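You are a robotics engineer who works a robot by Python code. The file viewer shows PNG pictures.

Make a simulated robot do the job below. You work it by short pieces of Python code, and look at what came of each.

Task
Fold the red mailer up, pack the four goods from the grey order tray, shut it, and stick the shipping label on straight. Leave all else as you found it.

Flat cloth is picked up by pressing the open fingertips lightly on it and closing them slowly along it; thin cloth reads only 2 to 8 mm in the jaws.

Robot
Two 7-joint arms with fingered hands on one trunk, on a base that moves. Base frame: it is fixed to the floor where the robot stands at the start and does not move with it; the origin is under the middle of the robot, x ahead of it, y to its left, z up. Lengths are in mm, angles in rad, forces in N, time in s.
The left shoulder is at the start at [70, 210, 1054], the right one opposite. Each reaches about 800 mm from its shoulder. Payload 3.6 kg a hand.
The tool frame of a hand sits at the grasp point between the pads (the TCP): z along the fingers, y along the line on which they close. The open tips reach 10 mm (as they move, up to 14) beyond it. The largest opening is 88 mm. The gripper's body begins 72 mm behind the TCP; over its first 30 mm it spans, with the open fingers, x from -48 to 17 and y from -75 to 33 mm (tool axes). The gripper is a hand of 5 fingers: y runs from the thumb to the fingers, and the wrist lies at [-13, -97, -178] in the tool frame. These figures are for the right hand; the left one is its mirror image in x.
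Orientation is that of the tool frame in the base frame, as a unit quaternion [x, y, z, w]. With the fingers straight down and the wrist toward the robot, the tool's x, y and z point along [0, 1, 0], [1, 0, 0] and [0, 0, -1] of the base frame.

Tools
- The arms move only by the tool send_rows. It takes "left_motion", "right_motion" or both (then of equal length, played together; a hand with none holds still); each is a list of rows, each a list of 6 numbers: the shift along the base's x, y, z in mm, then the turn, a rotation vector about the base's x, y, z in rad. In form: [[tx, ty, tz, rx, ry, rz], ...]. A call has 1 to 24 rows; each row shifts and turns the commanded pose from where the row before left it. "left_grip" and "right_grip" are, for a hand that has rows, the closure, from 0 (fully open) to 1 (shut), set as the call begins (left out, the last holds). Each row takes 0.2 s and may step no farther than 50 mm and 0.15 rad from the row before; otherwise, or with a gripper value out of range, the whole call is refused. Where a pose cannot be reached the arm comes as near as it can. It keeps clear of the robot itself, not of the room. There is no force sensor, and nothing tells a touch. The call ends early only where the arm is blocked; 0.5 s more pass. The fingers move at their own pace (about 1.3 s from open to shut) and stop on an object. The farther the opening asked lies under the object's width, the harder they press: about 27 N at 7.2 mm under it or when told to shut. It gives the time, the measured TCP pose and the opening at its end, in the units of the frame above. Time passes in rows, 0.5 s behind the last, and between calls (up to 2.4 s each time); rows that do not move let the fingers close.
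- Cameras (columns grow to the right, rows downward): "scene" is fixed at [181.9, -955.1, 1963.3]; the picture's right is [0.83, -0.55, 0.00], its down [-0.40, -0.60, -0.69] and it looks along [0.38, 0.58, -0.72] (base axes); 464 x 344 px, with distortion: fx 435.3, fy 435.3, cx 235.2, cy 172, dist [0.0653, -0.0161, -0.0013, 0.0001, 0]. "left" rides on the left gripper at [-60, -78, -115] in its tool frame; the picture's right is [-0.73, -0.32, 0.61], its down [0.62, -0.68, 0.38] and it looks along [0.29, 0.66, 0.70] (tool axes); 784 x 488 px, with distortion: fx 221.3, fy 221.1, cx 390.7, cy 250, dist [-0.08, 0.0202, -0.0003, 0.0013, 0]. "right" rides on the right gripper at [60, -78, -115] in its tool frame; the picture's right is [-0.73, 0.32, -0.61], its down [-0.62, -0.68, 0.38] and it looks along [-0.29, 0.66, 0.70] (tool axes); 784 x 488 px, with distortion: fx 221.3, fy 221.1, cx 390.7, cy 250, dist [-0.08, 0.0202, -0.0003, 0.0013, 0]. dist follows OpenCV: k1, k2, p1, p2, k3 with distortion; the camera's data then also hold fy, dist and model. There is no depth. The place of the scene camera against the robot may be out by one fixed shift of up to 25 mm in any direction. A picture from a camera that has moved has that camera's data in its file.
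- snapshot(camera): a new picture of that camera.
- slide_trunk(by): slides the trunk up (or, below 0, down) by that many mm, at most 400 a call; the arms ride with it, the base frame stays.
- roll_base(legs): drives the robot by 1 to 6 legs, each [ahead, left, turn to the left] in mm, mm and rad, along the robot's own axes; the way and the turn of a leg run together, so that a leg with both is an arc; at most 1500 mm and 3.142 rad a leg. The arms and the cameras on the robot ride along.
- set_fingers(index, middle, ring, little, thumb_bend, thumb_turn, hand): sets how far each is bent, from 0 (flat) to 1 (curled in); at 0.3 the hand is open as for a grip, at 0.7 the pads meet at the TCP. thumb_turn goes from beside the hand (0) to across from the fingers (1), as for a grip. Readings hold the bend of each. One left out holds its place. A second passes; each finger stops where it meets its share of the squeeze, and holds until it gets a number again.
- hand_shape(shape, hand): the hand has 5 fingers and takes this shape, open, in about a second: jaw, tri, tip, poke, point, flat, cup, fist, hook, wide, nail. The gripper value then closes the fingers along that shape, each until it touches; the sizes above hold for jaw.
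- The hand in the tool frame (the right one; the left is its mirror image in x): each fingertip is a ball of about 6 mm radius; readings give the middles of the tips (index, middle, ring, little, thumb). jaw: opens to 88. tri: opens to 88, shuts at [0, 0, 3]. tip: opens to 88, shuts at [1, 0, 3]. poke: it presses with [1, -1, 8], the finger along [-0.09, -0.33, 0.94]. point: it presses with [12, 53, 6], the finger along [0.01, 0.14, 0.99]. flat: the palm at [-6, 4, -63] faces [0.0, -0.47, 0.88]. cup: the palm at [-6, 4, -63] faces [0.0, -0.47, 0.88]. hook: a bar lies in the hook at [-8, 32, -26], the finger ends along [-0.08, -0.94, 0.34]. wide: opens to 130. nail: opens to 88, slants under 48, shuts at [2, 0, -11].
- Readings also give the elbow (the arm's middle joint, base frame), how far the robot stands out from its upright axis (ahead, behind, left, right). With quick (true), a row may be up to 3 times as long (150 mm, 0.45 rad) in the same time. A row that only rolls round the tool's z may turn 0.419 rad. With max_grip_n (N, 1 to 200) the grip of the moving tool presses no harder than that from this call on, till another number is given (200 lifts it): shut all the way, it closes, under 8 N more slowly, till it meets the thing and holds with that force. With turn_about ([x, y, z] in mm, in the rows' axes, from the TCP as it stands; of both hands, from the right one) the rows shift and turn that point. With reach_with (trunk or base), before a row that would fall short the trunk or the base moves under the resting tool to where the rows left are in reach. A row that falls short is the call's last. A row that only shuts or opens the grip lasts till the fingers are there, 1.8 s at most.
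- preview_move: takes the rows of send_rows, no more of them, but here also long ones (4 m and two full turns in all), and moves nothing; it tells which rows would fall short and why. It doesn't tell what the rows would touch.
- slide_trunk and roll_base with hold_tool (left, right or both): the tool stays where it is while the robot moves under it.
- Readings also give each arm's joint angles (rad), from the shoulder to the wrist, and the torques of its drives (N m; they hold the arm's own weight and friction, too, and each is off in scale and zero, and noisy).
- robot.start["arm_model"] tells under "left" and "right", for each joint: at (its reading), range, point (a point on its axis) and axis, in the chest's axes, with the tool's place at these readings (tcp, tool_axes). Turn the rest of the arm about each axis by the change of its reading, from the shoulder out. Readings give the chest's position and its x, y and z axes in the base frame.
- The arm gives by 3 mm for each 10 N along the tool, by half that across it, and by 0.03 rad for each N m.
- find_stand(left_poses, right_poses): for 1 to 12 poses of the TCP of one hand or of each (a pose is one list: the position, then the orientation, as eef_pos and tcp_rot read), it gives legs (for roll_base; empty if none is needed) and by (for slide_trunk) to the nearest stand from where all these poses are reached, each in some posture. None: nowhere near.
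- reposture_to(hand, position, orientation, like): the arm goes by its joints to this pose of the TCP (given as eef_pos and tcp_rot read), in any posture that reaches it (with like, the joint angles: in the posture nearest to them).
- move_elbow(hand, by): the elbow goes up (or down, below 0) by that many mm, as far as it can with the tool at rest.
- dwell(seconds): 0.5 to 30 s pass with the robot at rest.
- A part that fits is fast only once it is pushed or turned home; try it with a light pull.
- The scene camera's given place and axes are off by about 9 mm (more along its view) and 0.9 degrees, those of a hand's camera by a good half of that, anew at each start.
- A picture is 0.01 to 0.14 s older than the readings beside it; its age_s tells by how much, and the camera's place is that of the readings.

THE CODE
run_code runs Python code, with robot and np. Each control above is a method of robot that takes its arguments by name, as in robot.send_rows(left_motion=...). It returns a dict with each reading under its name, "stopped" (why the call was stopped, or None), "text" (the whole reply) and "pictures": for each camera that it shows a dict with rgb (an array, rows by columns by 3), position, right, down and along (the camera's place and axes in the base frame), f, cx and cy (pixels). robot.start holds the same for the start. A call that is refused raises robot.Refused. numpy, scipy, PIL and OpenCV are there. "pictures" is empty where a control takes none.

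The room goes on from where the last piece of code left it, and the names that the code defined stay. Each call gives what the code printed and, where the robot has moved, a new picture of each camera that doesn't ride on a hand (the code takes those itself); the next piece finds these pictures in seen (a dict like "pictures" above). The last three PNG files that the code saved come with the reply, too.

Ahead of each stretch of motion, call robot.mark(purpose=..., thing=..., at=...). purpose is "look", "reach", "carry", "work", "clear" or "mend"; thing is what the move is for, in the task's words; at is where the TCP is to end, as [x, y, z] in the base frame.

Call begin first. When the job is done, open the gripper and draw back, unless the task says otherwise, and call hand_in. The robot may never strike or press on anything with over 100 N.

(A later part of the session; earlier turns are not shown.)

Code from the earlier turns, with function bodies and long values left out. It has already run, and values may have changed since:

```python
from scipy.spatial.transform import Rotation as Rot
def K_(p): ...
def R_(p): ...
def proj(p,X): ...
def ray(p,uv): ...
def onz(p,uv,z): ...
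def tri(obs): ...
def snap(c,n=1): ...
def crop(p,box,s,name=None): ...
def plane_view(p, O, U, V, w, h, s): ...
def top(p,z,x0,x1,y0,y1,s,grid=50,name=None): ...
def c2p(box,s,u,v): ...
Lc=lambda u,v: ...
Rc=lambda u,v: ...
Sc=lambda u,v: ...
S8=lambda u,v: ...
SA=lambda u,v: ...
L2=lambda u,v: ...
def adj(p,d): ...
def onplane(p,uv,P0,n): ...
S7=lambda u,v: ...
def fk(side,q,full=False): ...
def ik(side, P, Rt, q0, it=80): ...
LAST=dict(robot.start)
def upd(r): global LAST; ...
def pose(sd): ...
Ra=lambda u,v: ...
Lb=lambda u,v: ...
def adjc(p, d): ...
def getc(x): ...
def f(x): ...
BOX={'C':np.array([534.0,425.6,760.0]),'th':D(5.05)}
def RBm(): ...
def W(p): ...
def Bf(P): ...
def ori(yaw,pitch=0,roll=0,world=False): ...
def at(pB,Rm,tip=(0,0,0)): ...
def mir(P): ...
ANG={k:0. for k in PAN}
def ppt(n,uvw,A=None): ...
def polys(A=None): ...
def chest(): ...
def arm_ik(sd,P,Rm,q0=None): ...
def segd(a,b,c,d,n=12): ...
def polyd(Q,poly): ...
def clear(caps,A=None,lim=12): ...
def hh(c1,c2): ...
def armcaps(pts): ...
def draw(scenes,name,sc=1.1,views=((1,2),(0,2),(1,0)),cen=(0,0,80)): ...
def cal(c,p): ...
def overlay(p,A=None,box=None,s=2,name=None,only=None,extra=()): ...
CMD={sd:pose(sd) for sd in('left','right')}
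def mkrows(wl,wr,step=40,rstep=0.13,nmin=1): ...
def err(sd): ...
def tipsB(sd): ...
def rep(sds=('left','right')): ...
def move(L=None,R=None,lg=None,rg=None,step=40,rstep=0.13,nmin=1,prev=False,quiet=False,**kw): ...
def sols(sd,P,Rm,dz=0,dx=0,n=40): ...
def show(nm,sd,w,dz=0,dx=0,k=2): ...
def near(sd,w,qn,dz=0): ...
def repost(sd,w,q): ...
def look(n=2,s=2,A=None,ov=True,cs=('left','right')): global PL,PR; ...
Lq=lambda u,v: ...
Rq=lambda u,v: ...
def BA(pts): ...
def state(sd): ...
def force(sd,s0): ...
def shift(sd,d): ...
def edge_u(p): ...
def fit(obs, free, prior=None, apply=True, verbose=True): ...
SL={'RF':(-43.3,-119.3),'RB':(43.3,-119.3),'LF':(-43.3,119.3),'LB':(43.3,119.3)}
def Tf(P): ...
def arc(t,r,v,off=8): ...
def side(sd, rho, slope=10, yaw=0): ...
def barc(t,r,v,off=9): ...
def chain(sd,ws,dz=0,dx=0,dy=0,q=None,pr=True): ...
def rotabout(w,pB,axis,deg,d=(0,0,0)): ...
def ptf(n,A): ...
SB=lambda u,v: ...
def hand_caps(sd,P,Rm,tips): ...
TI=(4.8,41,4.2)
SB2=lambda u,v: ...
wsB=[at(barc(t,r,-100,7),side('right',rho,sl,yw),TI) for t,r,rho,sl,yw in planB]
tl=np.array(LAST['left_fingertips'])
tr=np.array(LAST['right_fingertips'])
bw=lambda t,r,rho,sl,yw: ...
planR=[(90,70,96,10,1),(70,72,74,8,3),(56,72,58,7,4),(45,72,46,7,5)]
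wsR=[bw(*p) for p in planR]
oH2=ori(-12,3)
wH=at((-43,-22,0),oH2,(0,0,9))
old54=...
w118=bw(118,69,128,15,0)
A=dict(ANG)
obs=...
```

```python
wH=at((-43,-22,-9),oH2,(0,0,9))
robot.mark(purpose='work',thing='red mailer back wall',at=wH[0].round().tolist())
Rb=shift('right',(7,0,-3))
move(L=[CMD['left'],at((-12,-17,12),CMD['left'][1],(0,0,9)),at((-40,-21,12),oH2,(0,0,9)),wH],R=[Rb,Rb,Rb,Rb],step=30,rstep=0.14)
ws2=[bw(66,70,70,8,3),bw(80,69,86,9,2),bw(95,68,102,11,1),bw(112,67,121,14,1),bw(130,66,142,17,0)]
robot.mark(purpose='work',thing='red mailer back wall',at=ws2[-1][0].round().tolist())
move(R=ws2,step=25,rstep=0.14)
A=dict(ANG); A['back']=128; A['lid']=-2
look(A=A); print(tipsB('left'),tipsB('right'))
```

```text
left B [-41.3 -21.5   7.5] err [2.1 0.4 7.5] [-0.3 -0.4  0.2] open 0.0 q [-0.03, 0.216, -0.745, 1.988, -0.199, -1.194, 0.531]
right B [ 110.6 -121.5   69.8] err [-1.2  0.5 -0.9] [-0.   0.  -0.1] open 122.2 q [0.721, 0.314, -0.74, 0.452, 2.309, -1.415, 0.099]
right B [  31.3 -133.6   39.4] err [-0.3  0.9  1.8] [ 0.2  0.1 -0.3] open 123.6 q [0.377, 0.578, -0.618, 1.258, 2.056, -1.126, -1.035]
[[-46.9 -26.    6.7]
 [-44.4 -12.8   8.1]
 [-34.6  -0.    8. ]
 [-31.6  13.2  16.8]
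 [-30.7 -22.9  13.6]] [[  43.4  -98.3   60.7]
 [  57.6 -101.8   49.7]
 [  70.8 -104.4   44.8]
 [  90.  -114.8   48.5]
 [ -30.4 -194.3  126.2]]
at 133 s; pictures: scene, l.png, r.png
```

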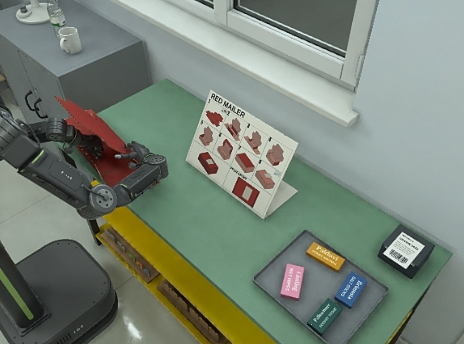

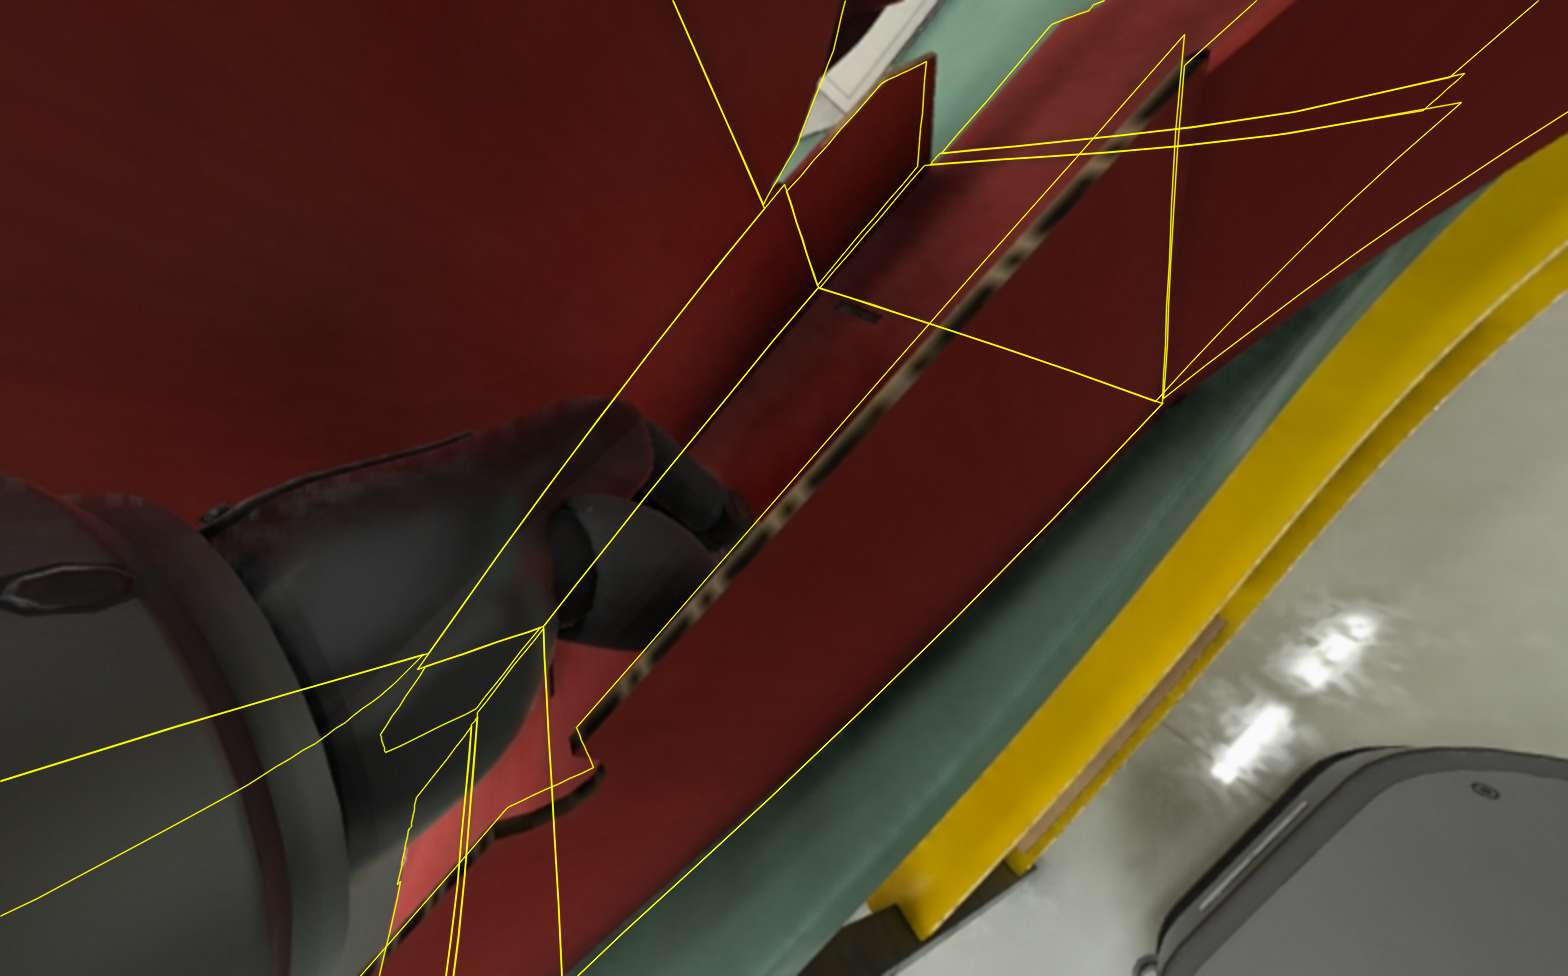

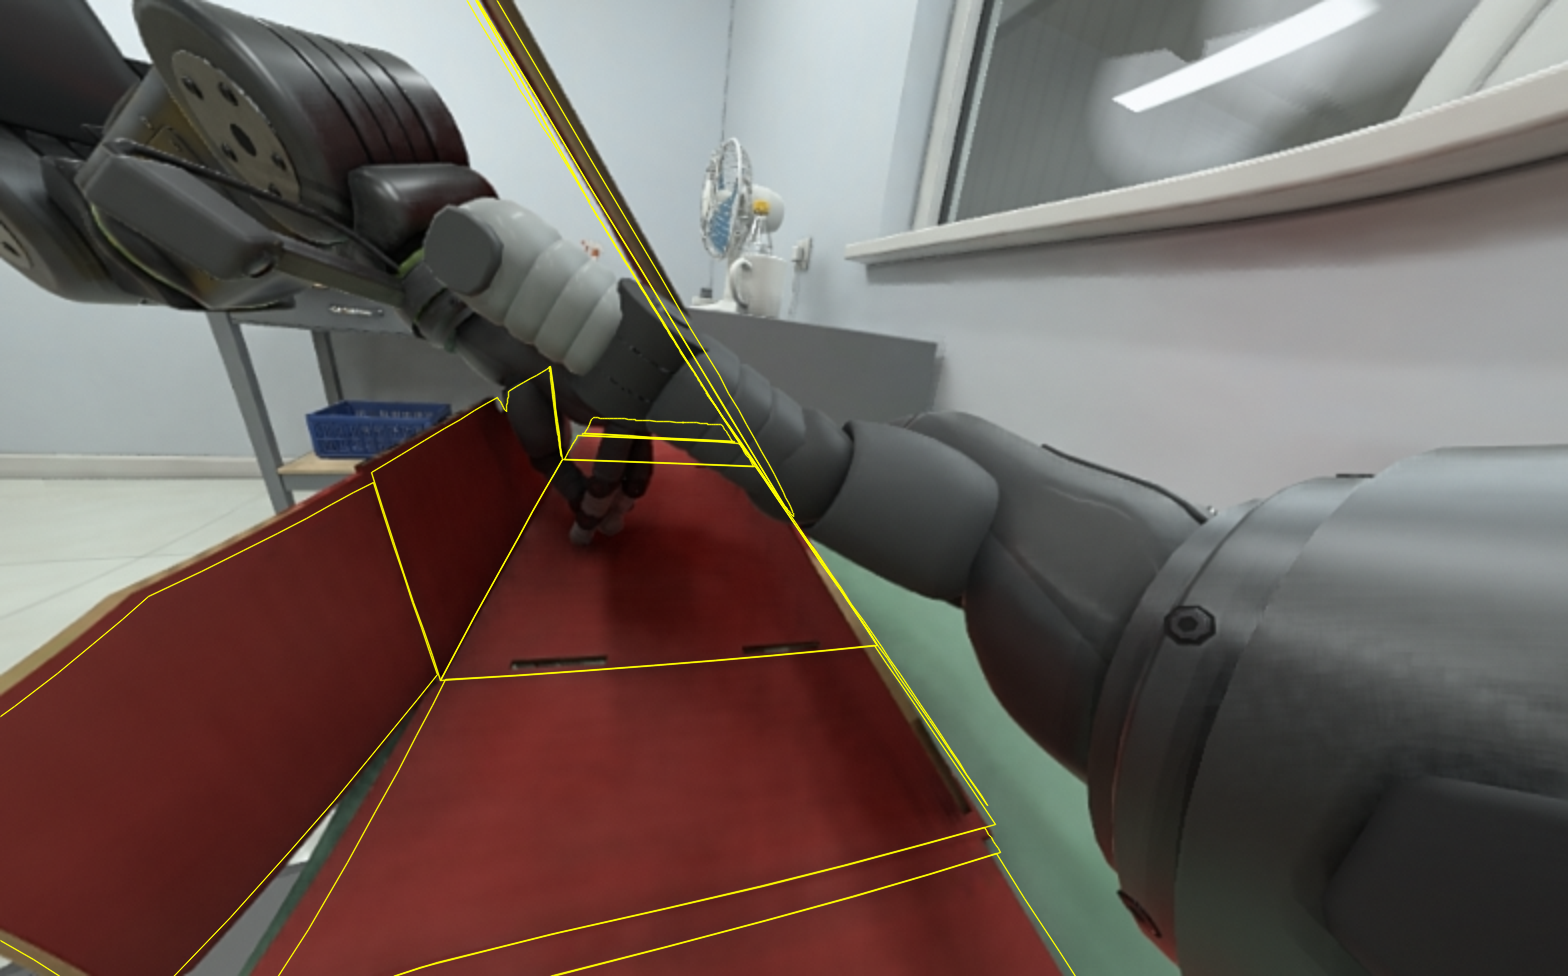

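```python
ws3=[bw(141,66,153,19,0),bw(152,66,163,21,0)]
robot.mark(purpose='work',thing='red mailer back wall',at=ws3[-1][0].round().tolist())
s0=state('right')
move(R=ws3,step=8,rstep=0.1)
print(force('right',s0))
A=dict(ANG); A['back']=146; A['lid']=-18
look(A=A); print(tipsB('left'),tipsB('right'))
```

```text
right B [  26.7 -138.6   24.4] err [ 2.5 -1.6  5.6] [ 0.8  0.1 -0.3] open 127.3 q [0.342, 0.606, -0.623, 1.339, 1.988, -1.082, -1.34]
(array([ 5. , -2.2,  8.4]), array([ -4.6,  -3.7, -14.7]))
[[-47.6 -25.4   5.5]
 [-44.4 -12.9   8.1]
 [-34.6  -0.1   8. ]
 [-31.6  13.1  16.8]
 [-30.7 -23.   13.6]] [[  30.2  -97.9   49. ]
 [  45.3 -102.6   41.1]
 [  58.8 -104.5   40.5]
 [  76.5 -112.3   51.2]
 [ -54.4 -203.    89.9]]
at 134 s; pictures: scene, l.png, r.png
```

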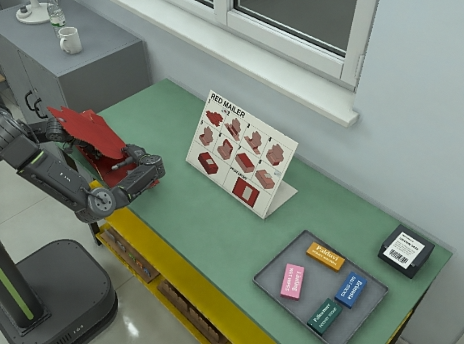

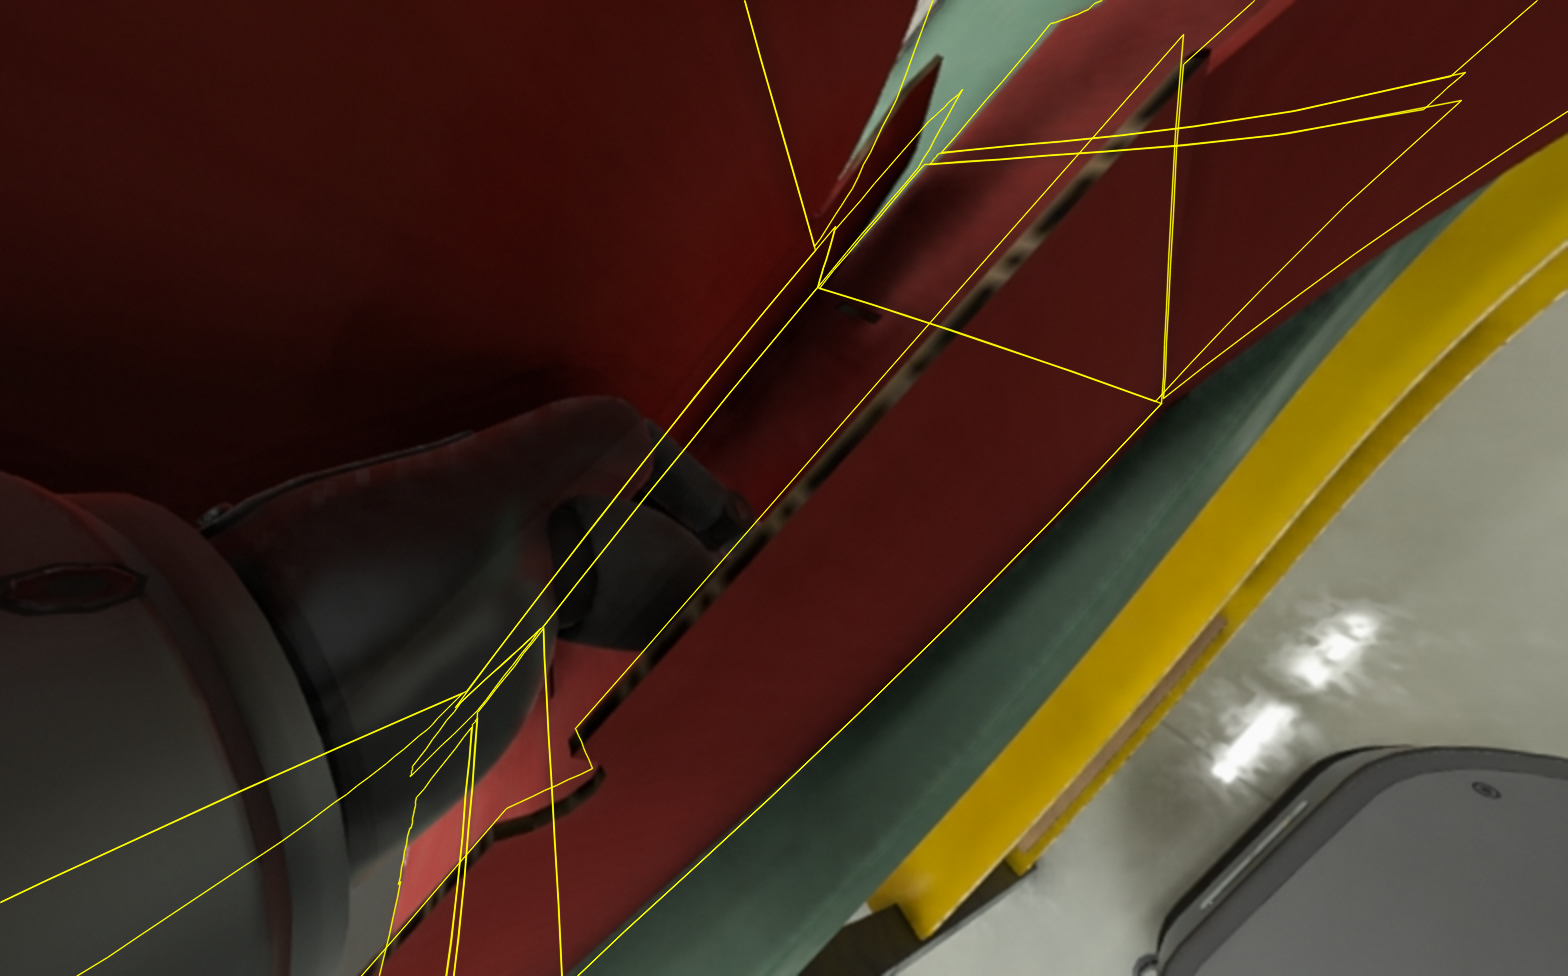

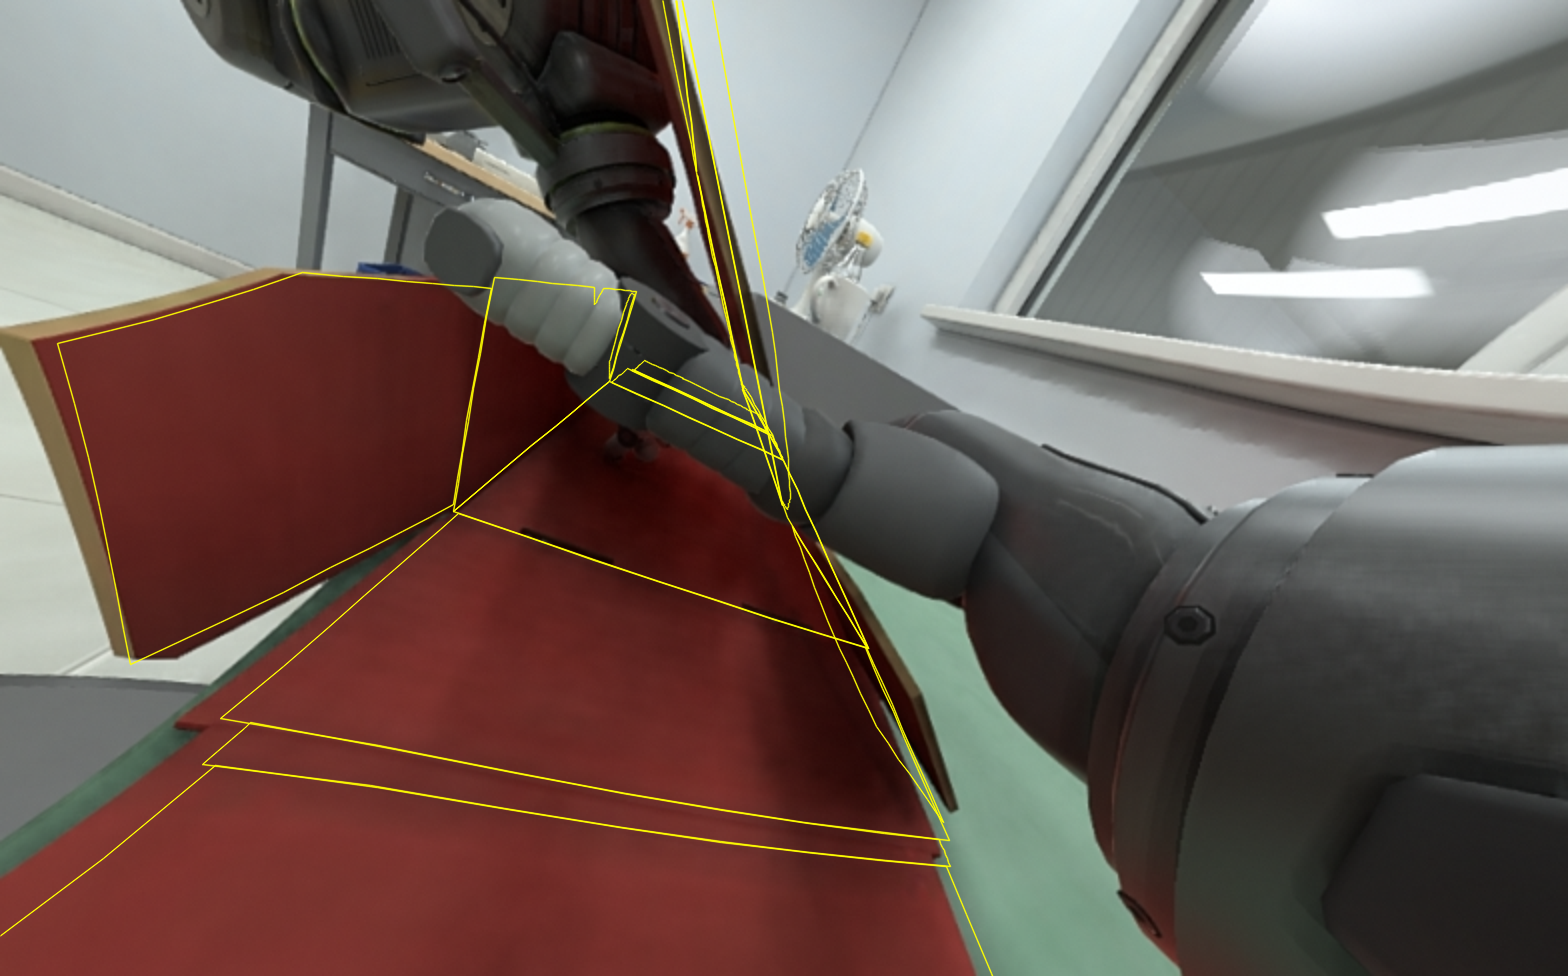

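```python
w4=bw(160,66,164,21,0)
move(R=[w4],step=5,rstep=0.1)
print(force('right',s0)); print(tipsB('right'))
PL=cal('left',snap('left',2)); overlay(PL,dict(ANG,back=146,lid=-18),name='l.png')
```

```text
right B [  23.  -138.2   21.8] err [ 2.8 -1.2 11. ] [ 1.7 -0.1 -0.9] open 128.3 q [0.319, 0.6, -0.607, 1.337, 2.0, -1.077, -1.381]
(array([ 8.9, -3.4, 16.6]), array([ -7.2,  -3.6, -18.4]))
[[  27.6  -95.8   48.7]
 [  41.7 -102.3   39.3]
 [  54.9 -104.5   39. ]
 [  72.3 -112.5   50. ]
 [ -59.8 -203.1   84.7]]
at 135 s; pictures: scene, l.png
```

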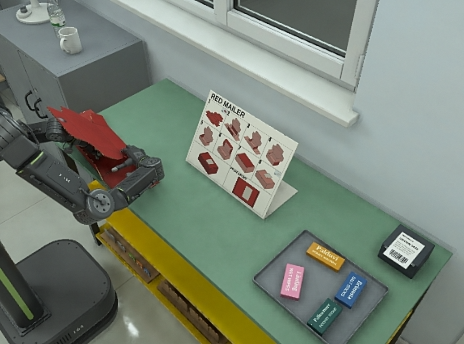

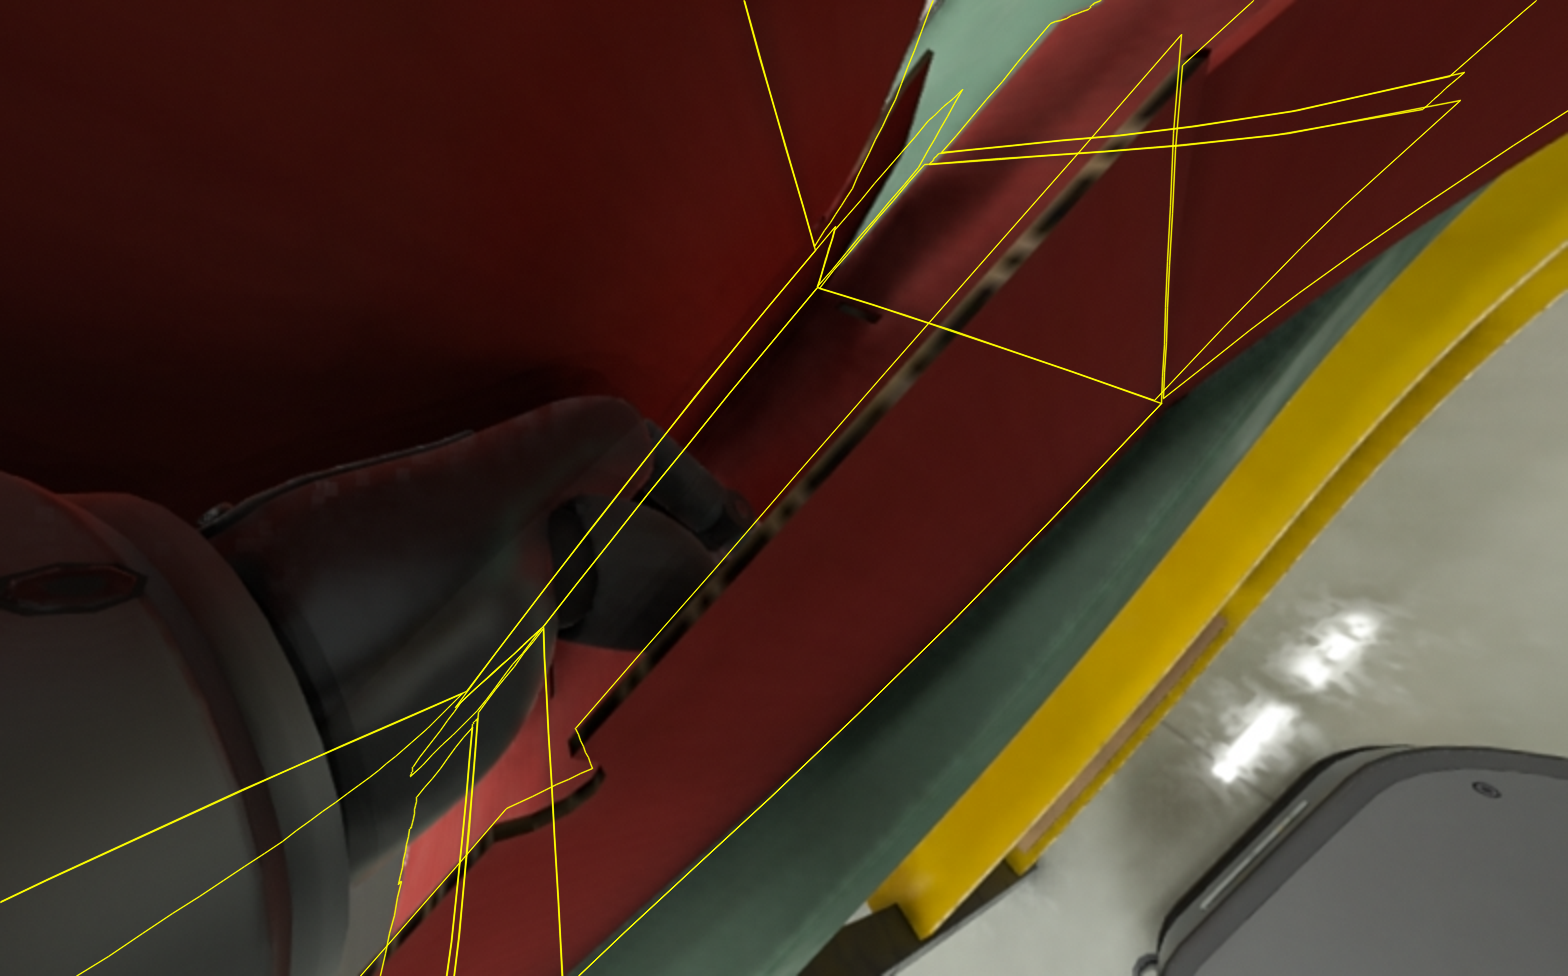

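```python
wsr=[bw(135,66,148,18,0),bw(112,66,121,14,1),bw(95,64,102,11,1),bw(78,62,88,9,3)]
robot.mark(purpose='work',thing='red mailer back wall',at=wsr[-1][0].round().tolist())
move(R=wsr,step=25,rstep=0.14)
ANG.update(back=84,lid=-5,eBR=-10,eBL=-10)
look(); print(tipsB('right'))
```

```text
right B [  70.6 -125.9   61.2] err [-0.8  0.6  1.3] [ 0.4 -0.   0.1] open 122.3 q [0.518, 0.471, -0.682, 0.906, 2.272, -1.222, -0.316]
[[  99.9 -100.3   64.8]
 [ 102.9 -102.8   46.5]
 [ 105.9 -105.    33.7]
 [ 117.  -118.7   20.3]
 [  83.7 -195.9  161. ]]
at 138 s; pictures: scene, l.png, r.png
```

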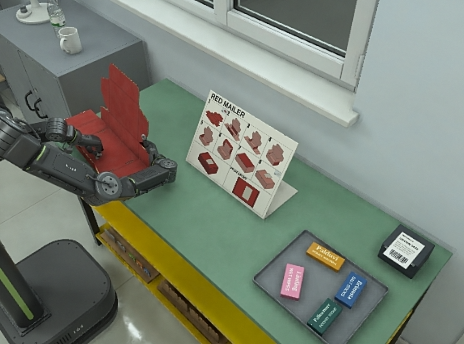

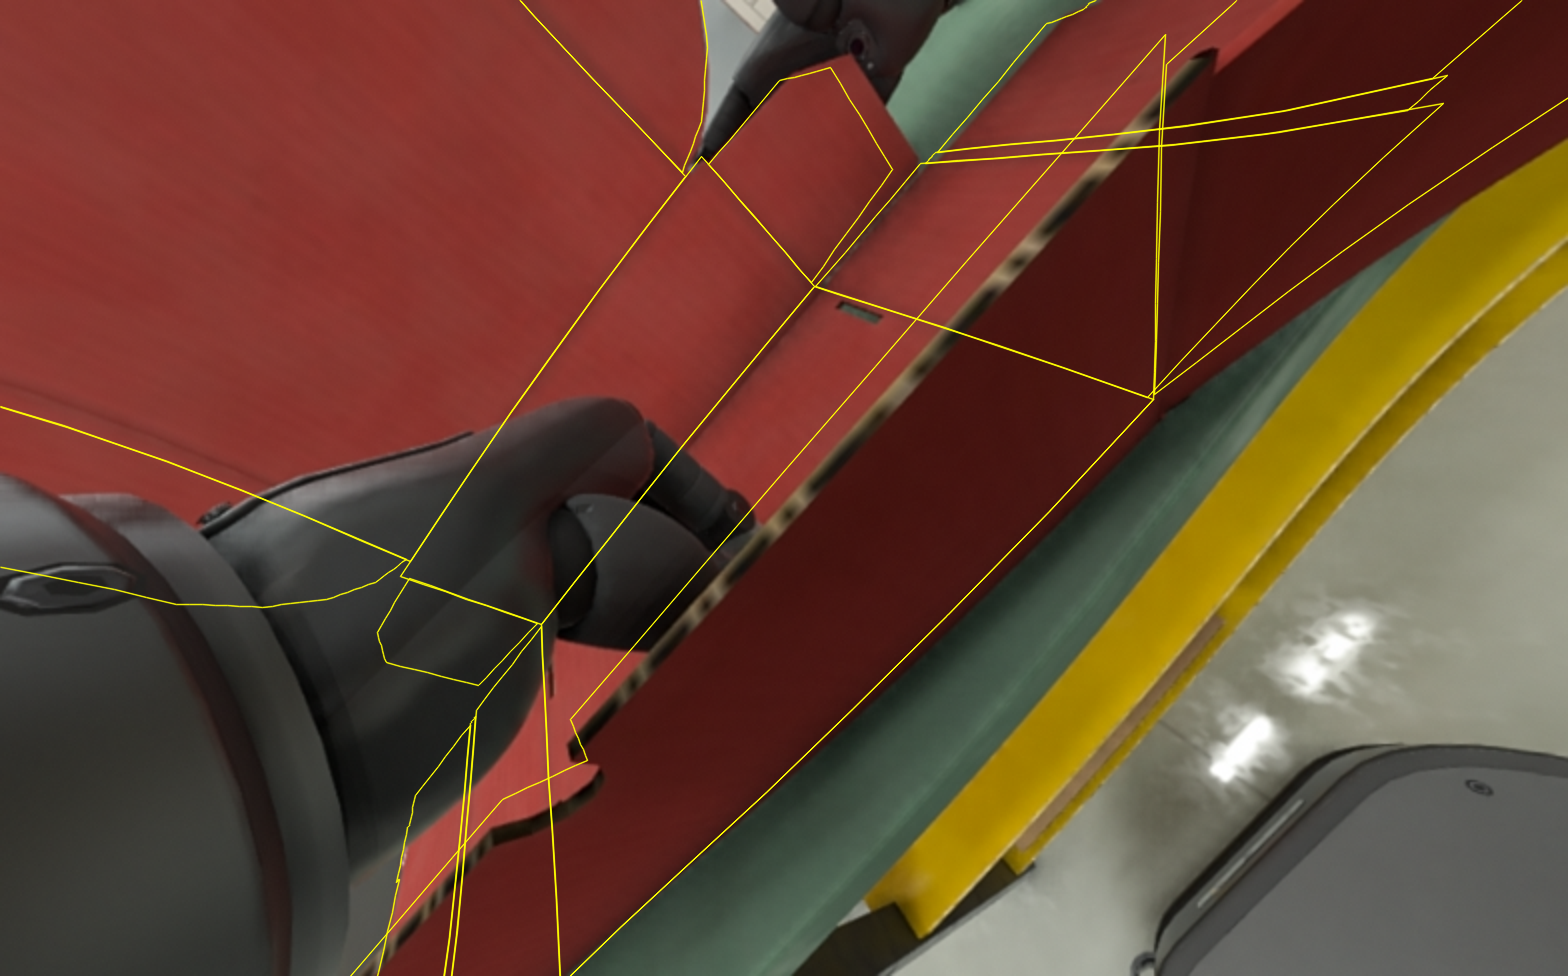

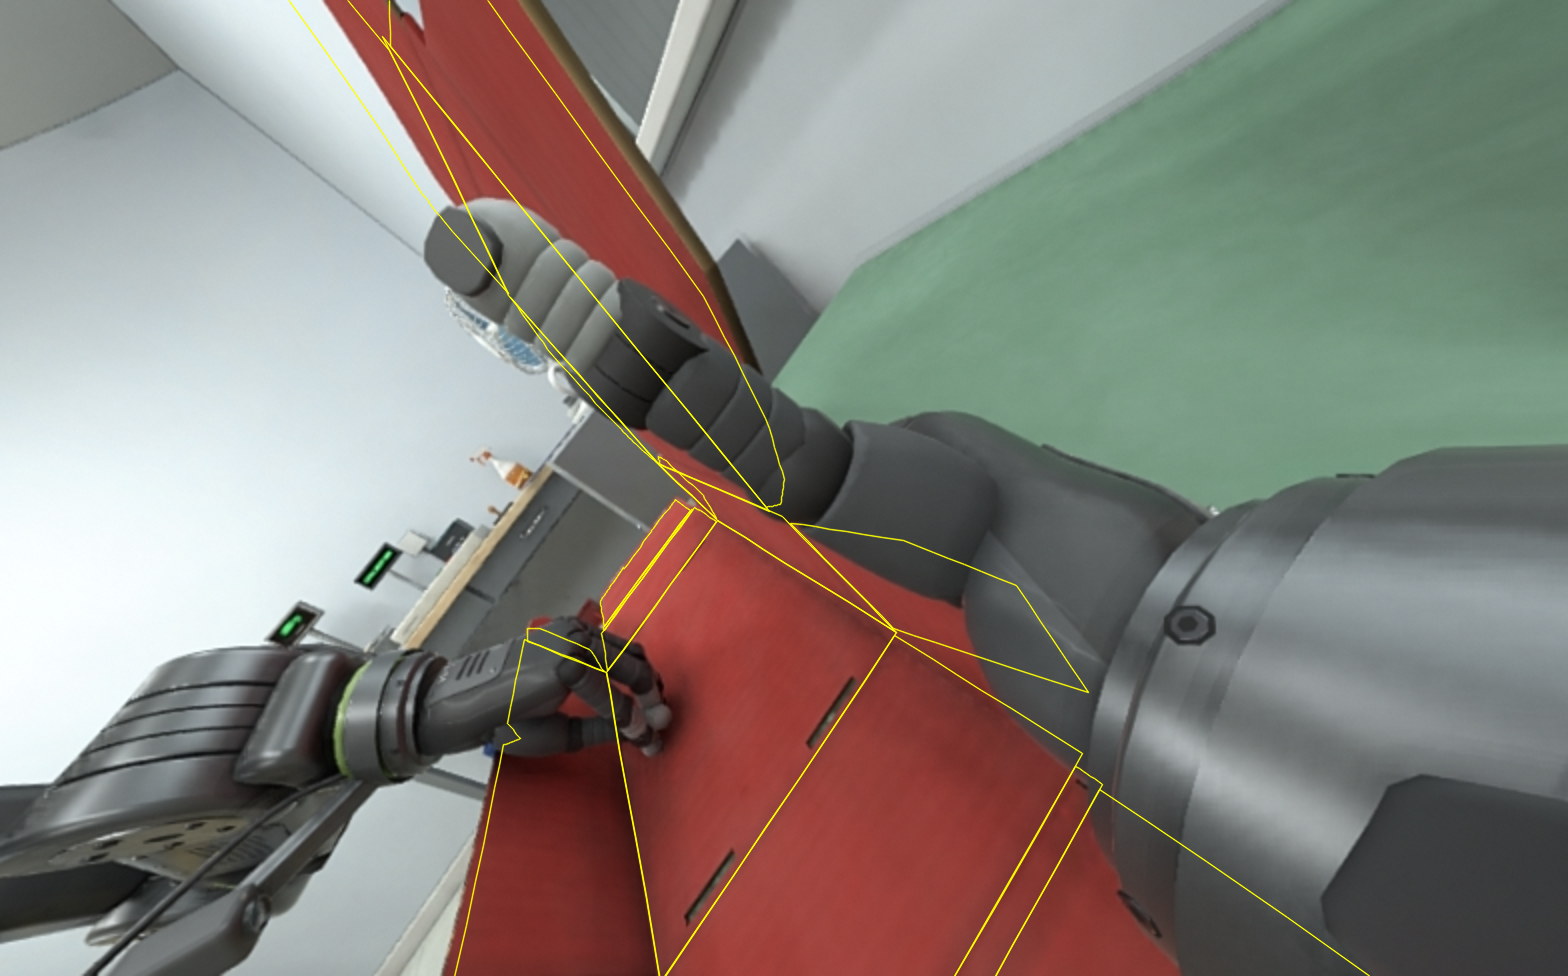

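```python
oH3=ori(-18,3)
l1=at((-42,-20,14),oH2,(0,0,9)); l2=at((-28,12,14),oH3,(0,0,9))
r0=CMD['right']; r1=shift('right',(-12,0,-2)); r2=shift('right',(-27,-2,-2))
robot.mark(purpose='work',thing='red mailer',at=r2[0].round().tolist())
move(L=[l1,l2,l2],R=[r0,r1,r2],step=12)
look(); print(tipsB('right'))
```

```text
left B [-28.3  11.8  21.7] err [ 0.2 -0.4 -1.3] [-0.   0.3  0. ] open 0.0 q [0.028, 0.332, -0.684, 2.047, 0.024, -1.197, 0.396]
right B [  43.5 -130.6   57.9] err [-0.9 -2.   0. ] [ 0.2 -0.1  0. ] open 122.3 q [0.412, 0.536, -0.661, 1.075, 2.271, -1.161, -0.293]
[[  72.9 -104.9   61.5]
 [  75.9 -107.5   43.2]
 [  79.  -109.8   30.4]
 [  90.1 -123.5   17. ]
 [  56.5 -200.3  157.9]]
at 140 s; pictures: scene, l.png, r.png
```

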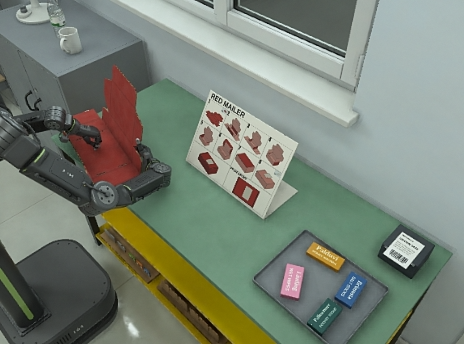

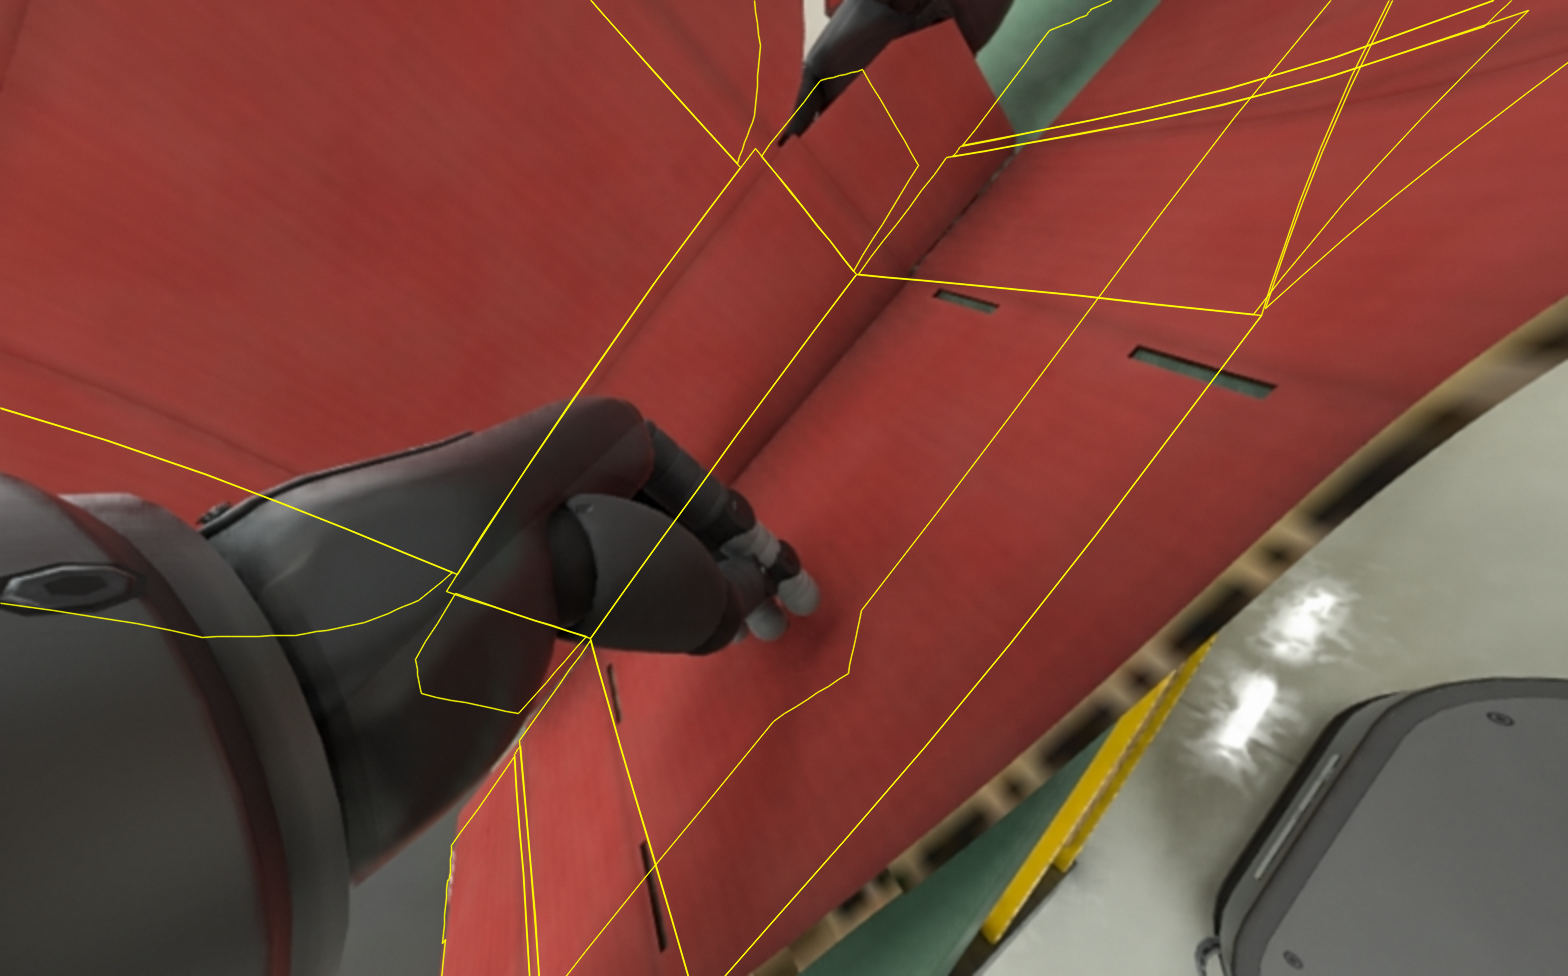

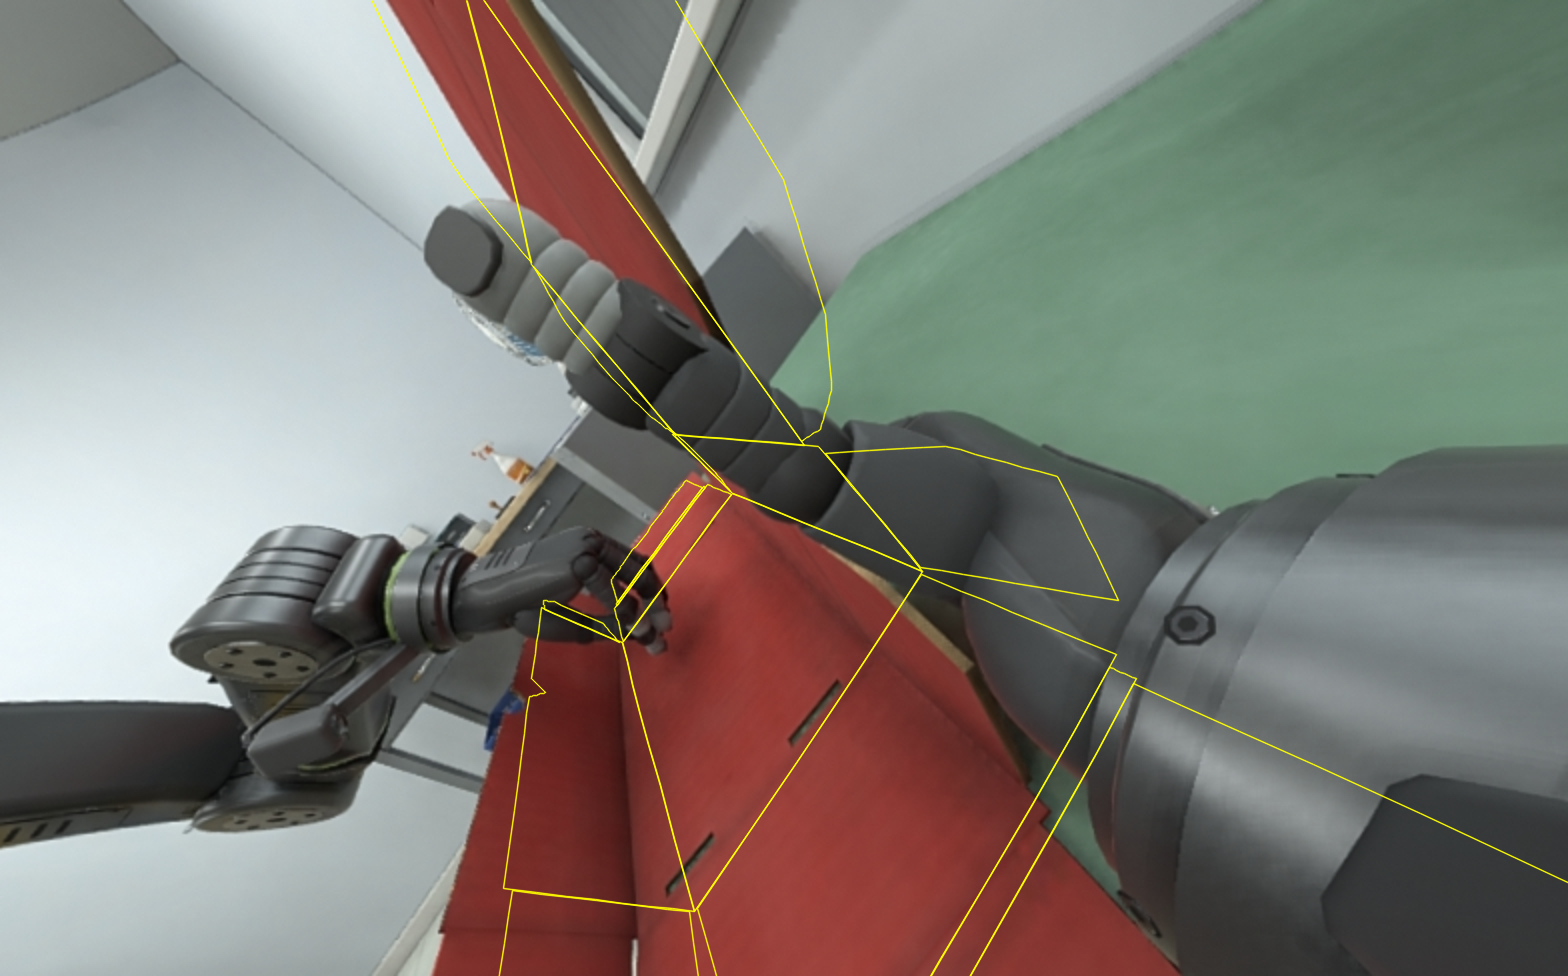

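```python
obs=[(PL,L2(966,301),'base',SL['RB']),(PL,L2(1202,371),'base',SL['RF']),(PL,L2(614,693),'base',SL['LB']),(PL,L2(654,895),'base',SL['LF']),(PR,L2(815,712),'base',SL['RB']),(PR,L2(690,864),'base',SL['RF']),
 (PL,L2(795,135),'back',(160,-124.5)),(PL,L2(951,18),'eBR',(141,-200)),(PL,L2(1015,150),'eBR',(87,-200)),(PR,L2(441,928),'front',(-159,-124.5))]
fit(obs,['x','y','th','back','eBR','front'])
print(BOX)
for n,q in [('inR',(-76.5,-287)),('inR',(-76.5,-211)),('base',(-83.5,-124.5)),('base',(-83.5,124.5)),('inL',(-76.5,287)),('inL',(76.5,287))]: print(n,q,Tf(W(ppt(n,q)))[0].round())
overlay(PL,name='l.png');overlay(PR,name='r.png')
print(LAST['right_bend'])
```

```text
{'x': 421.9, 'y': 442.7, 'th': -0.6, 'back': 74.1, 'eBR': -1.5, 'front': 85.1} res [0.8 1.4 0.8 1.5 1.5 1.1 2.  2.5 4.6 1.8]
{'C': array([421.922, 442.703, 763.   ]), 'th': np.float64(-0.010449985048221169)}
inR (-76.5, -287) [ -47. -488.]
inR (-76.5, -211) [ -30. -414.]
base (-83.5, -124.5) [ -18. -328.]
base (-83.5, 124.5) [ 37. -86.]
inL (-76.5, 287) [79. 71.]
inL (76.5, 287) [229.  38.]
[0.4, 0.38, 0.36, 0.31, 0.0, 0.06]
at 140 s; pictures: l.png, r.png
```

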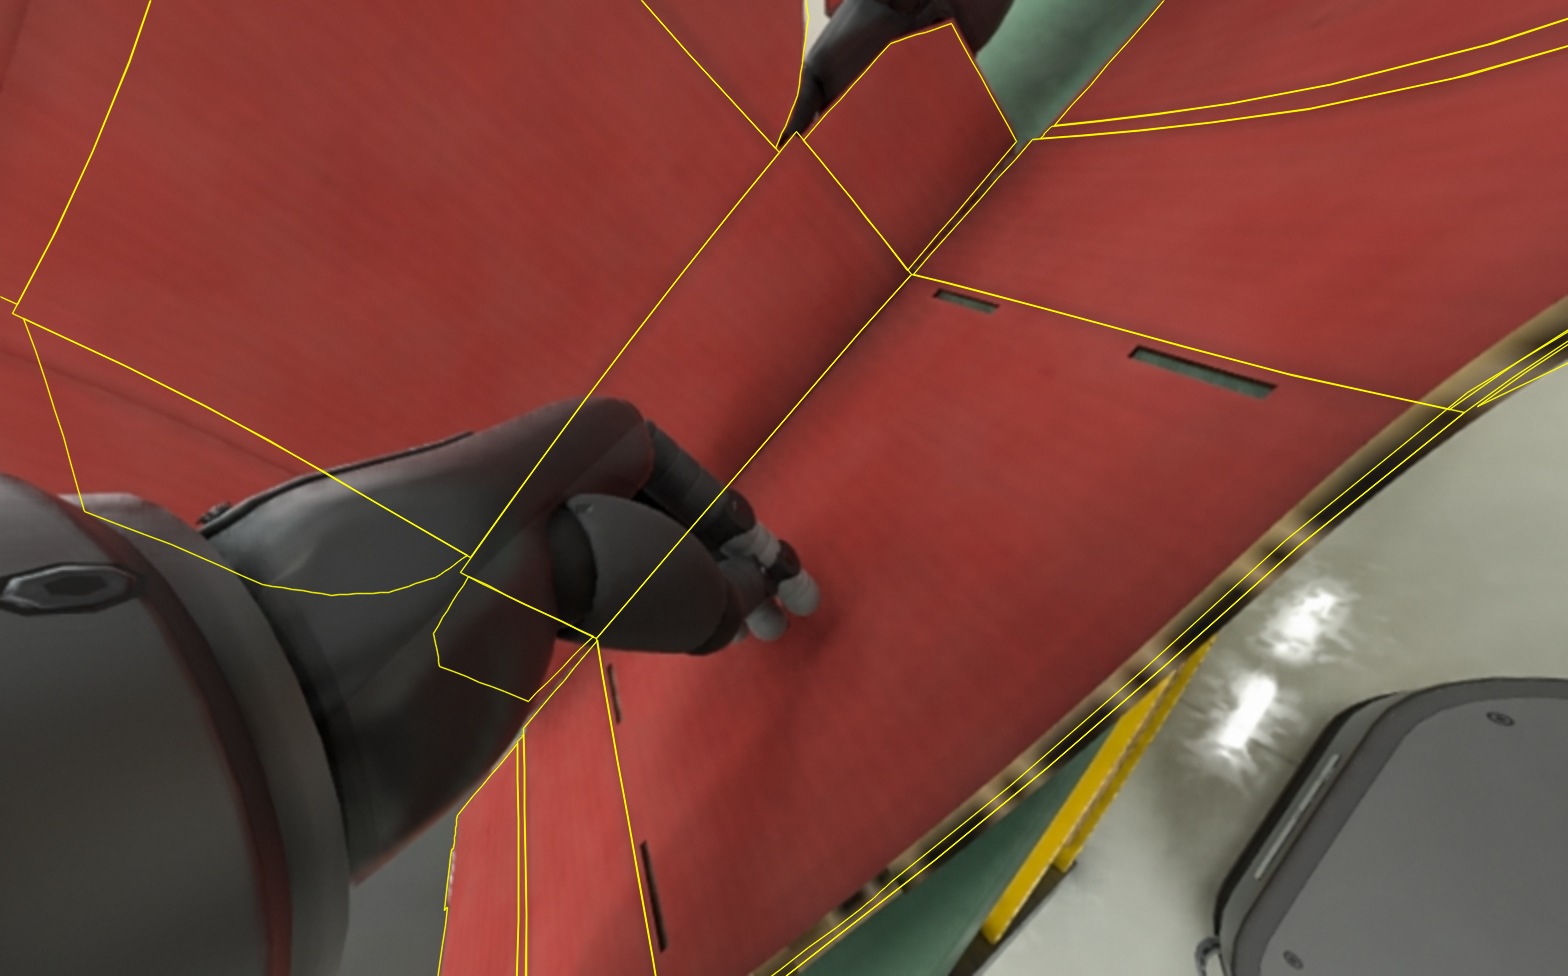

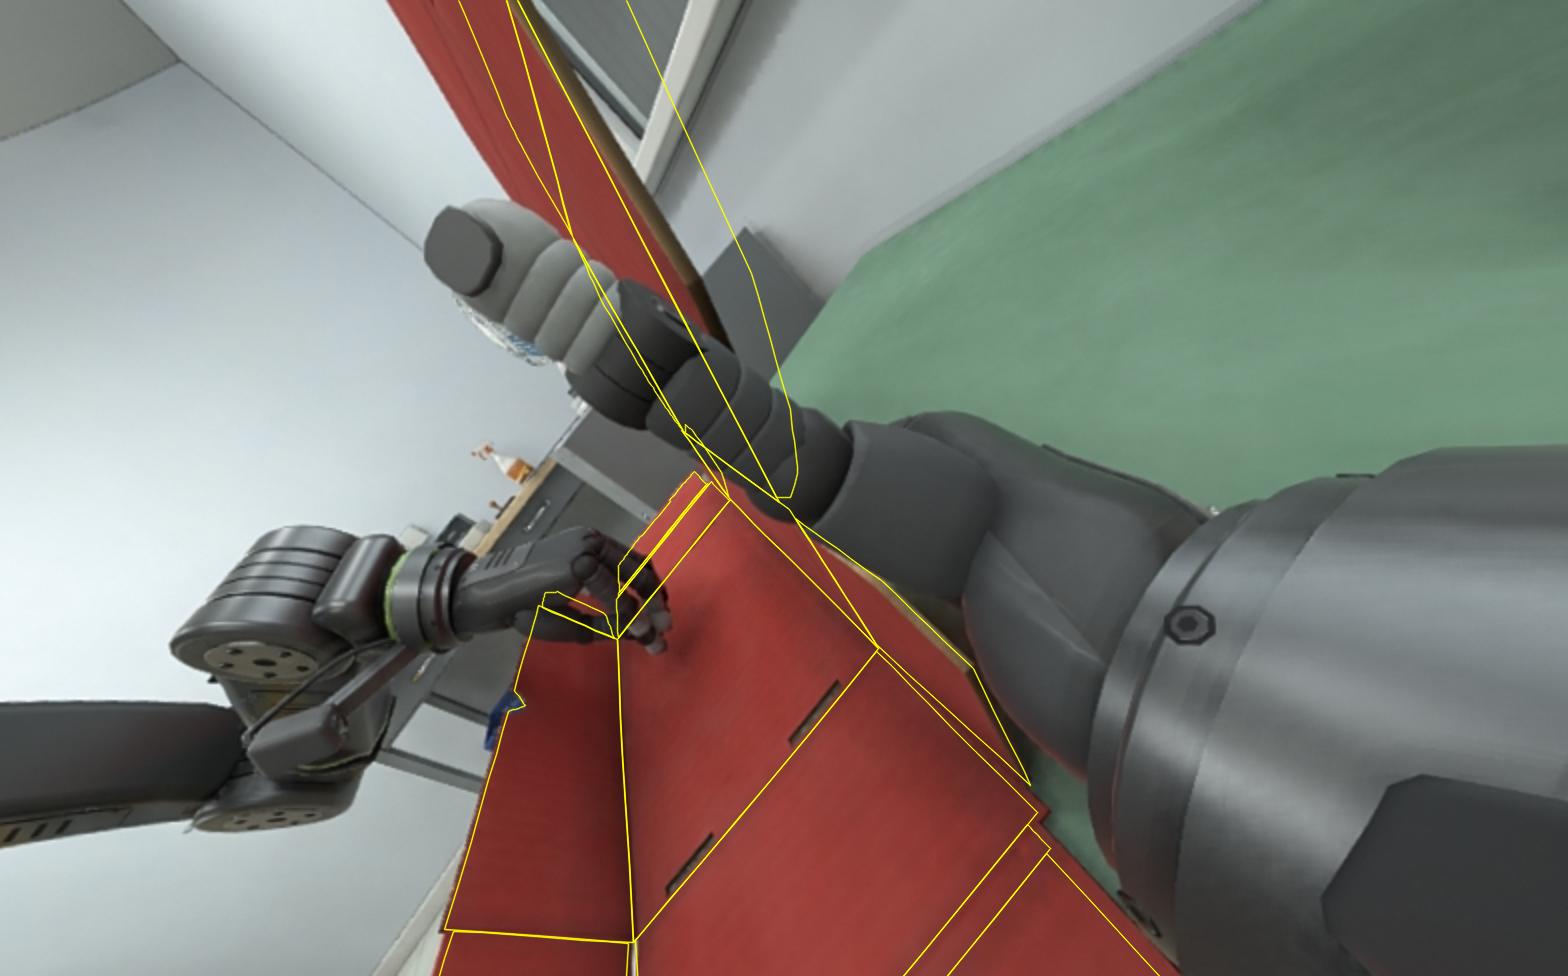

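```python
SS=cal('scene',snap('scene',4))
ANG['lid']=2
overlay(SS,box=(50,50,190,220),s=6,name='s.png')
overlay(PL,box=(330,0,560,180),s=5,name='l.png')
overlay(PR,box=(160,0,560,440),s=2.4,name='r.png')
```

```text
Traceback (most recent call last):
  File "code78", line 5, in <module>
    overlay(PR,box=(160,0,560,440),s=2.4,name='r.png')
    ~~~~~~~^^^^^^^^^^^^^^^^^^^^^^^^^^^^^^^^^^^^^^^^^^^
  File "code10", line 104, in overlay
    H_,W_=p['rgb'].shape[:2]; box=box or (0,0,W_,H_); im=np.array(crop(p,box,s))
                                                                  ~~~~^^^^^^^^^
  File "code2", line 37, in crop
    im=Image.fromarray(p['rgb']).crop(box); im=im.resize((im.width*s,im.height*s),Image.BICUBIC)
                                               ~~~~~~~~~^^^^^^^^^^^^^^^^^^^^^^^^^^^^^^^^^^^^^^^^
TypeError: 'float' object cannot be interpreted as an integer
at 140 s; pictures: s.png, l.png
```

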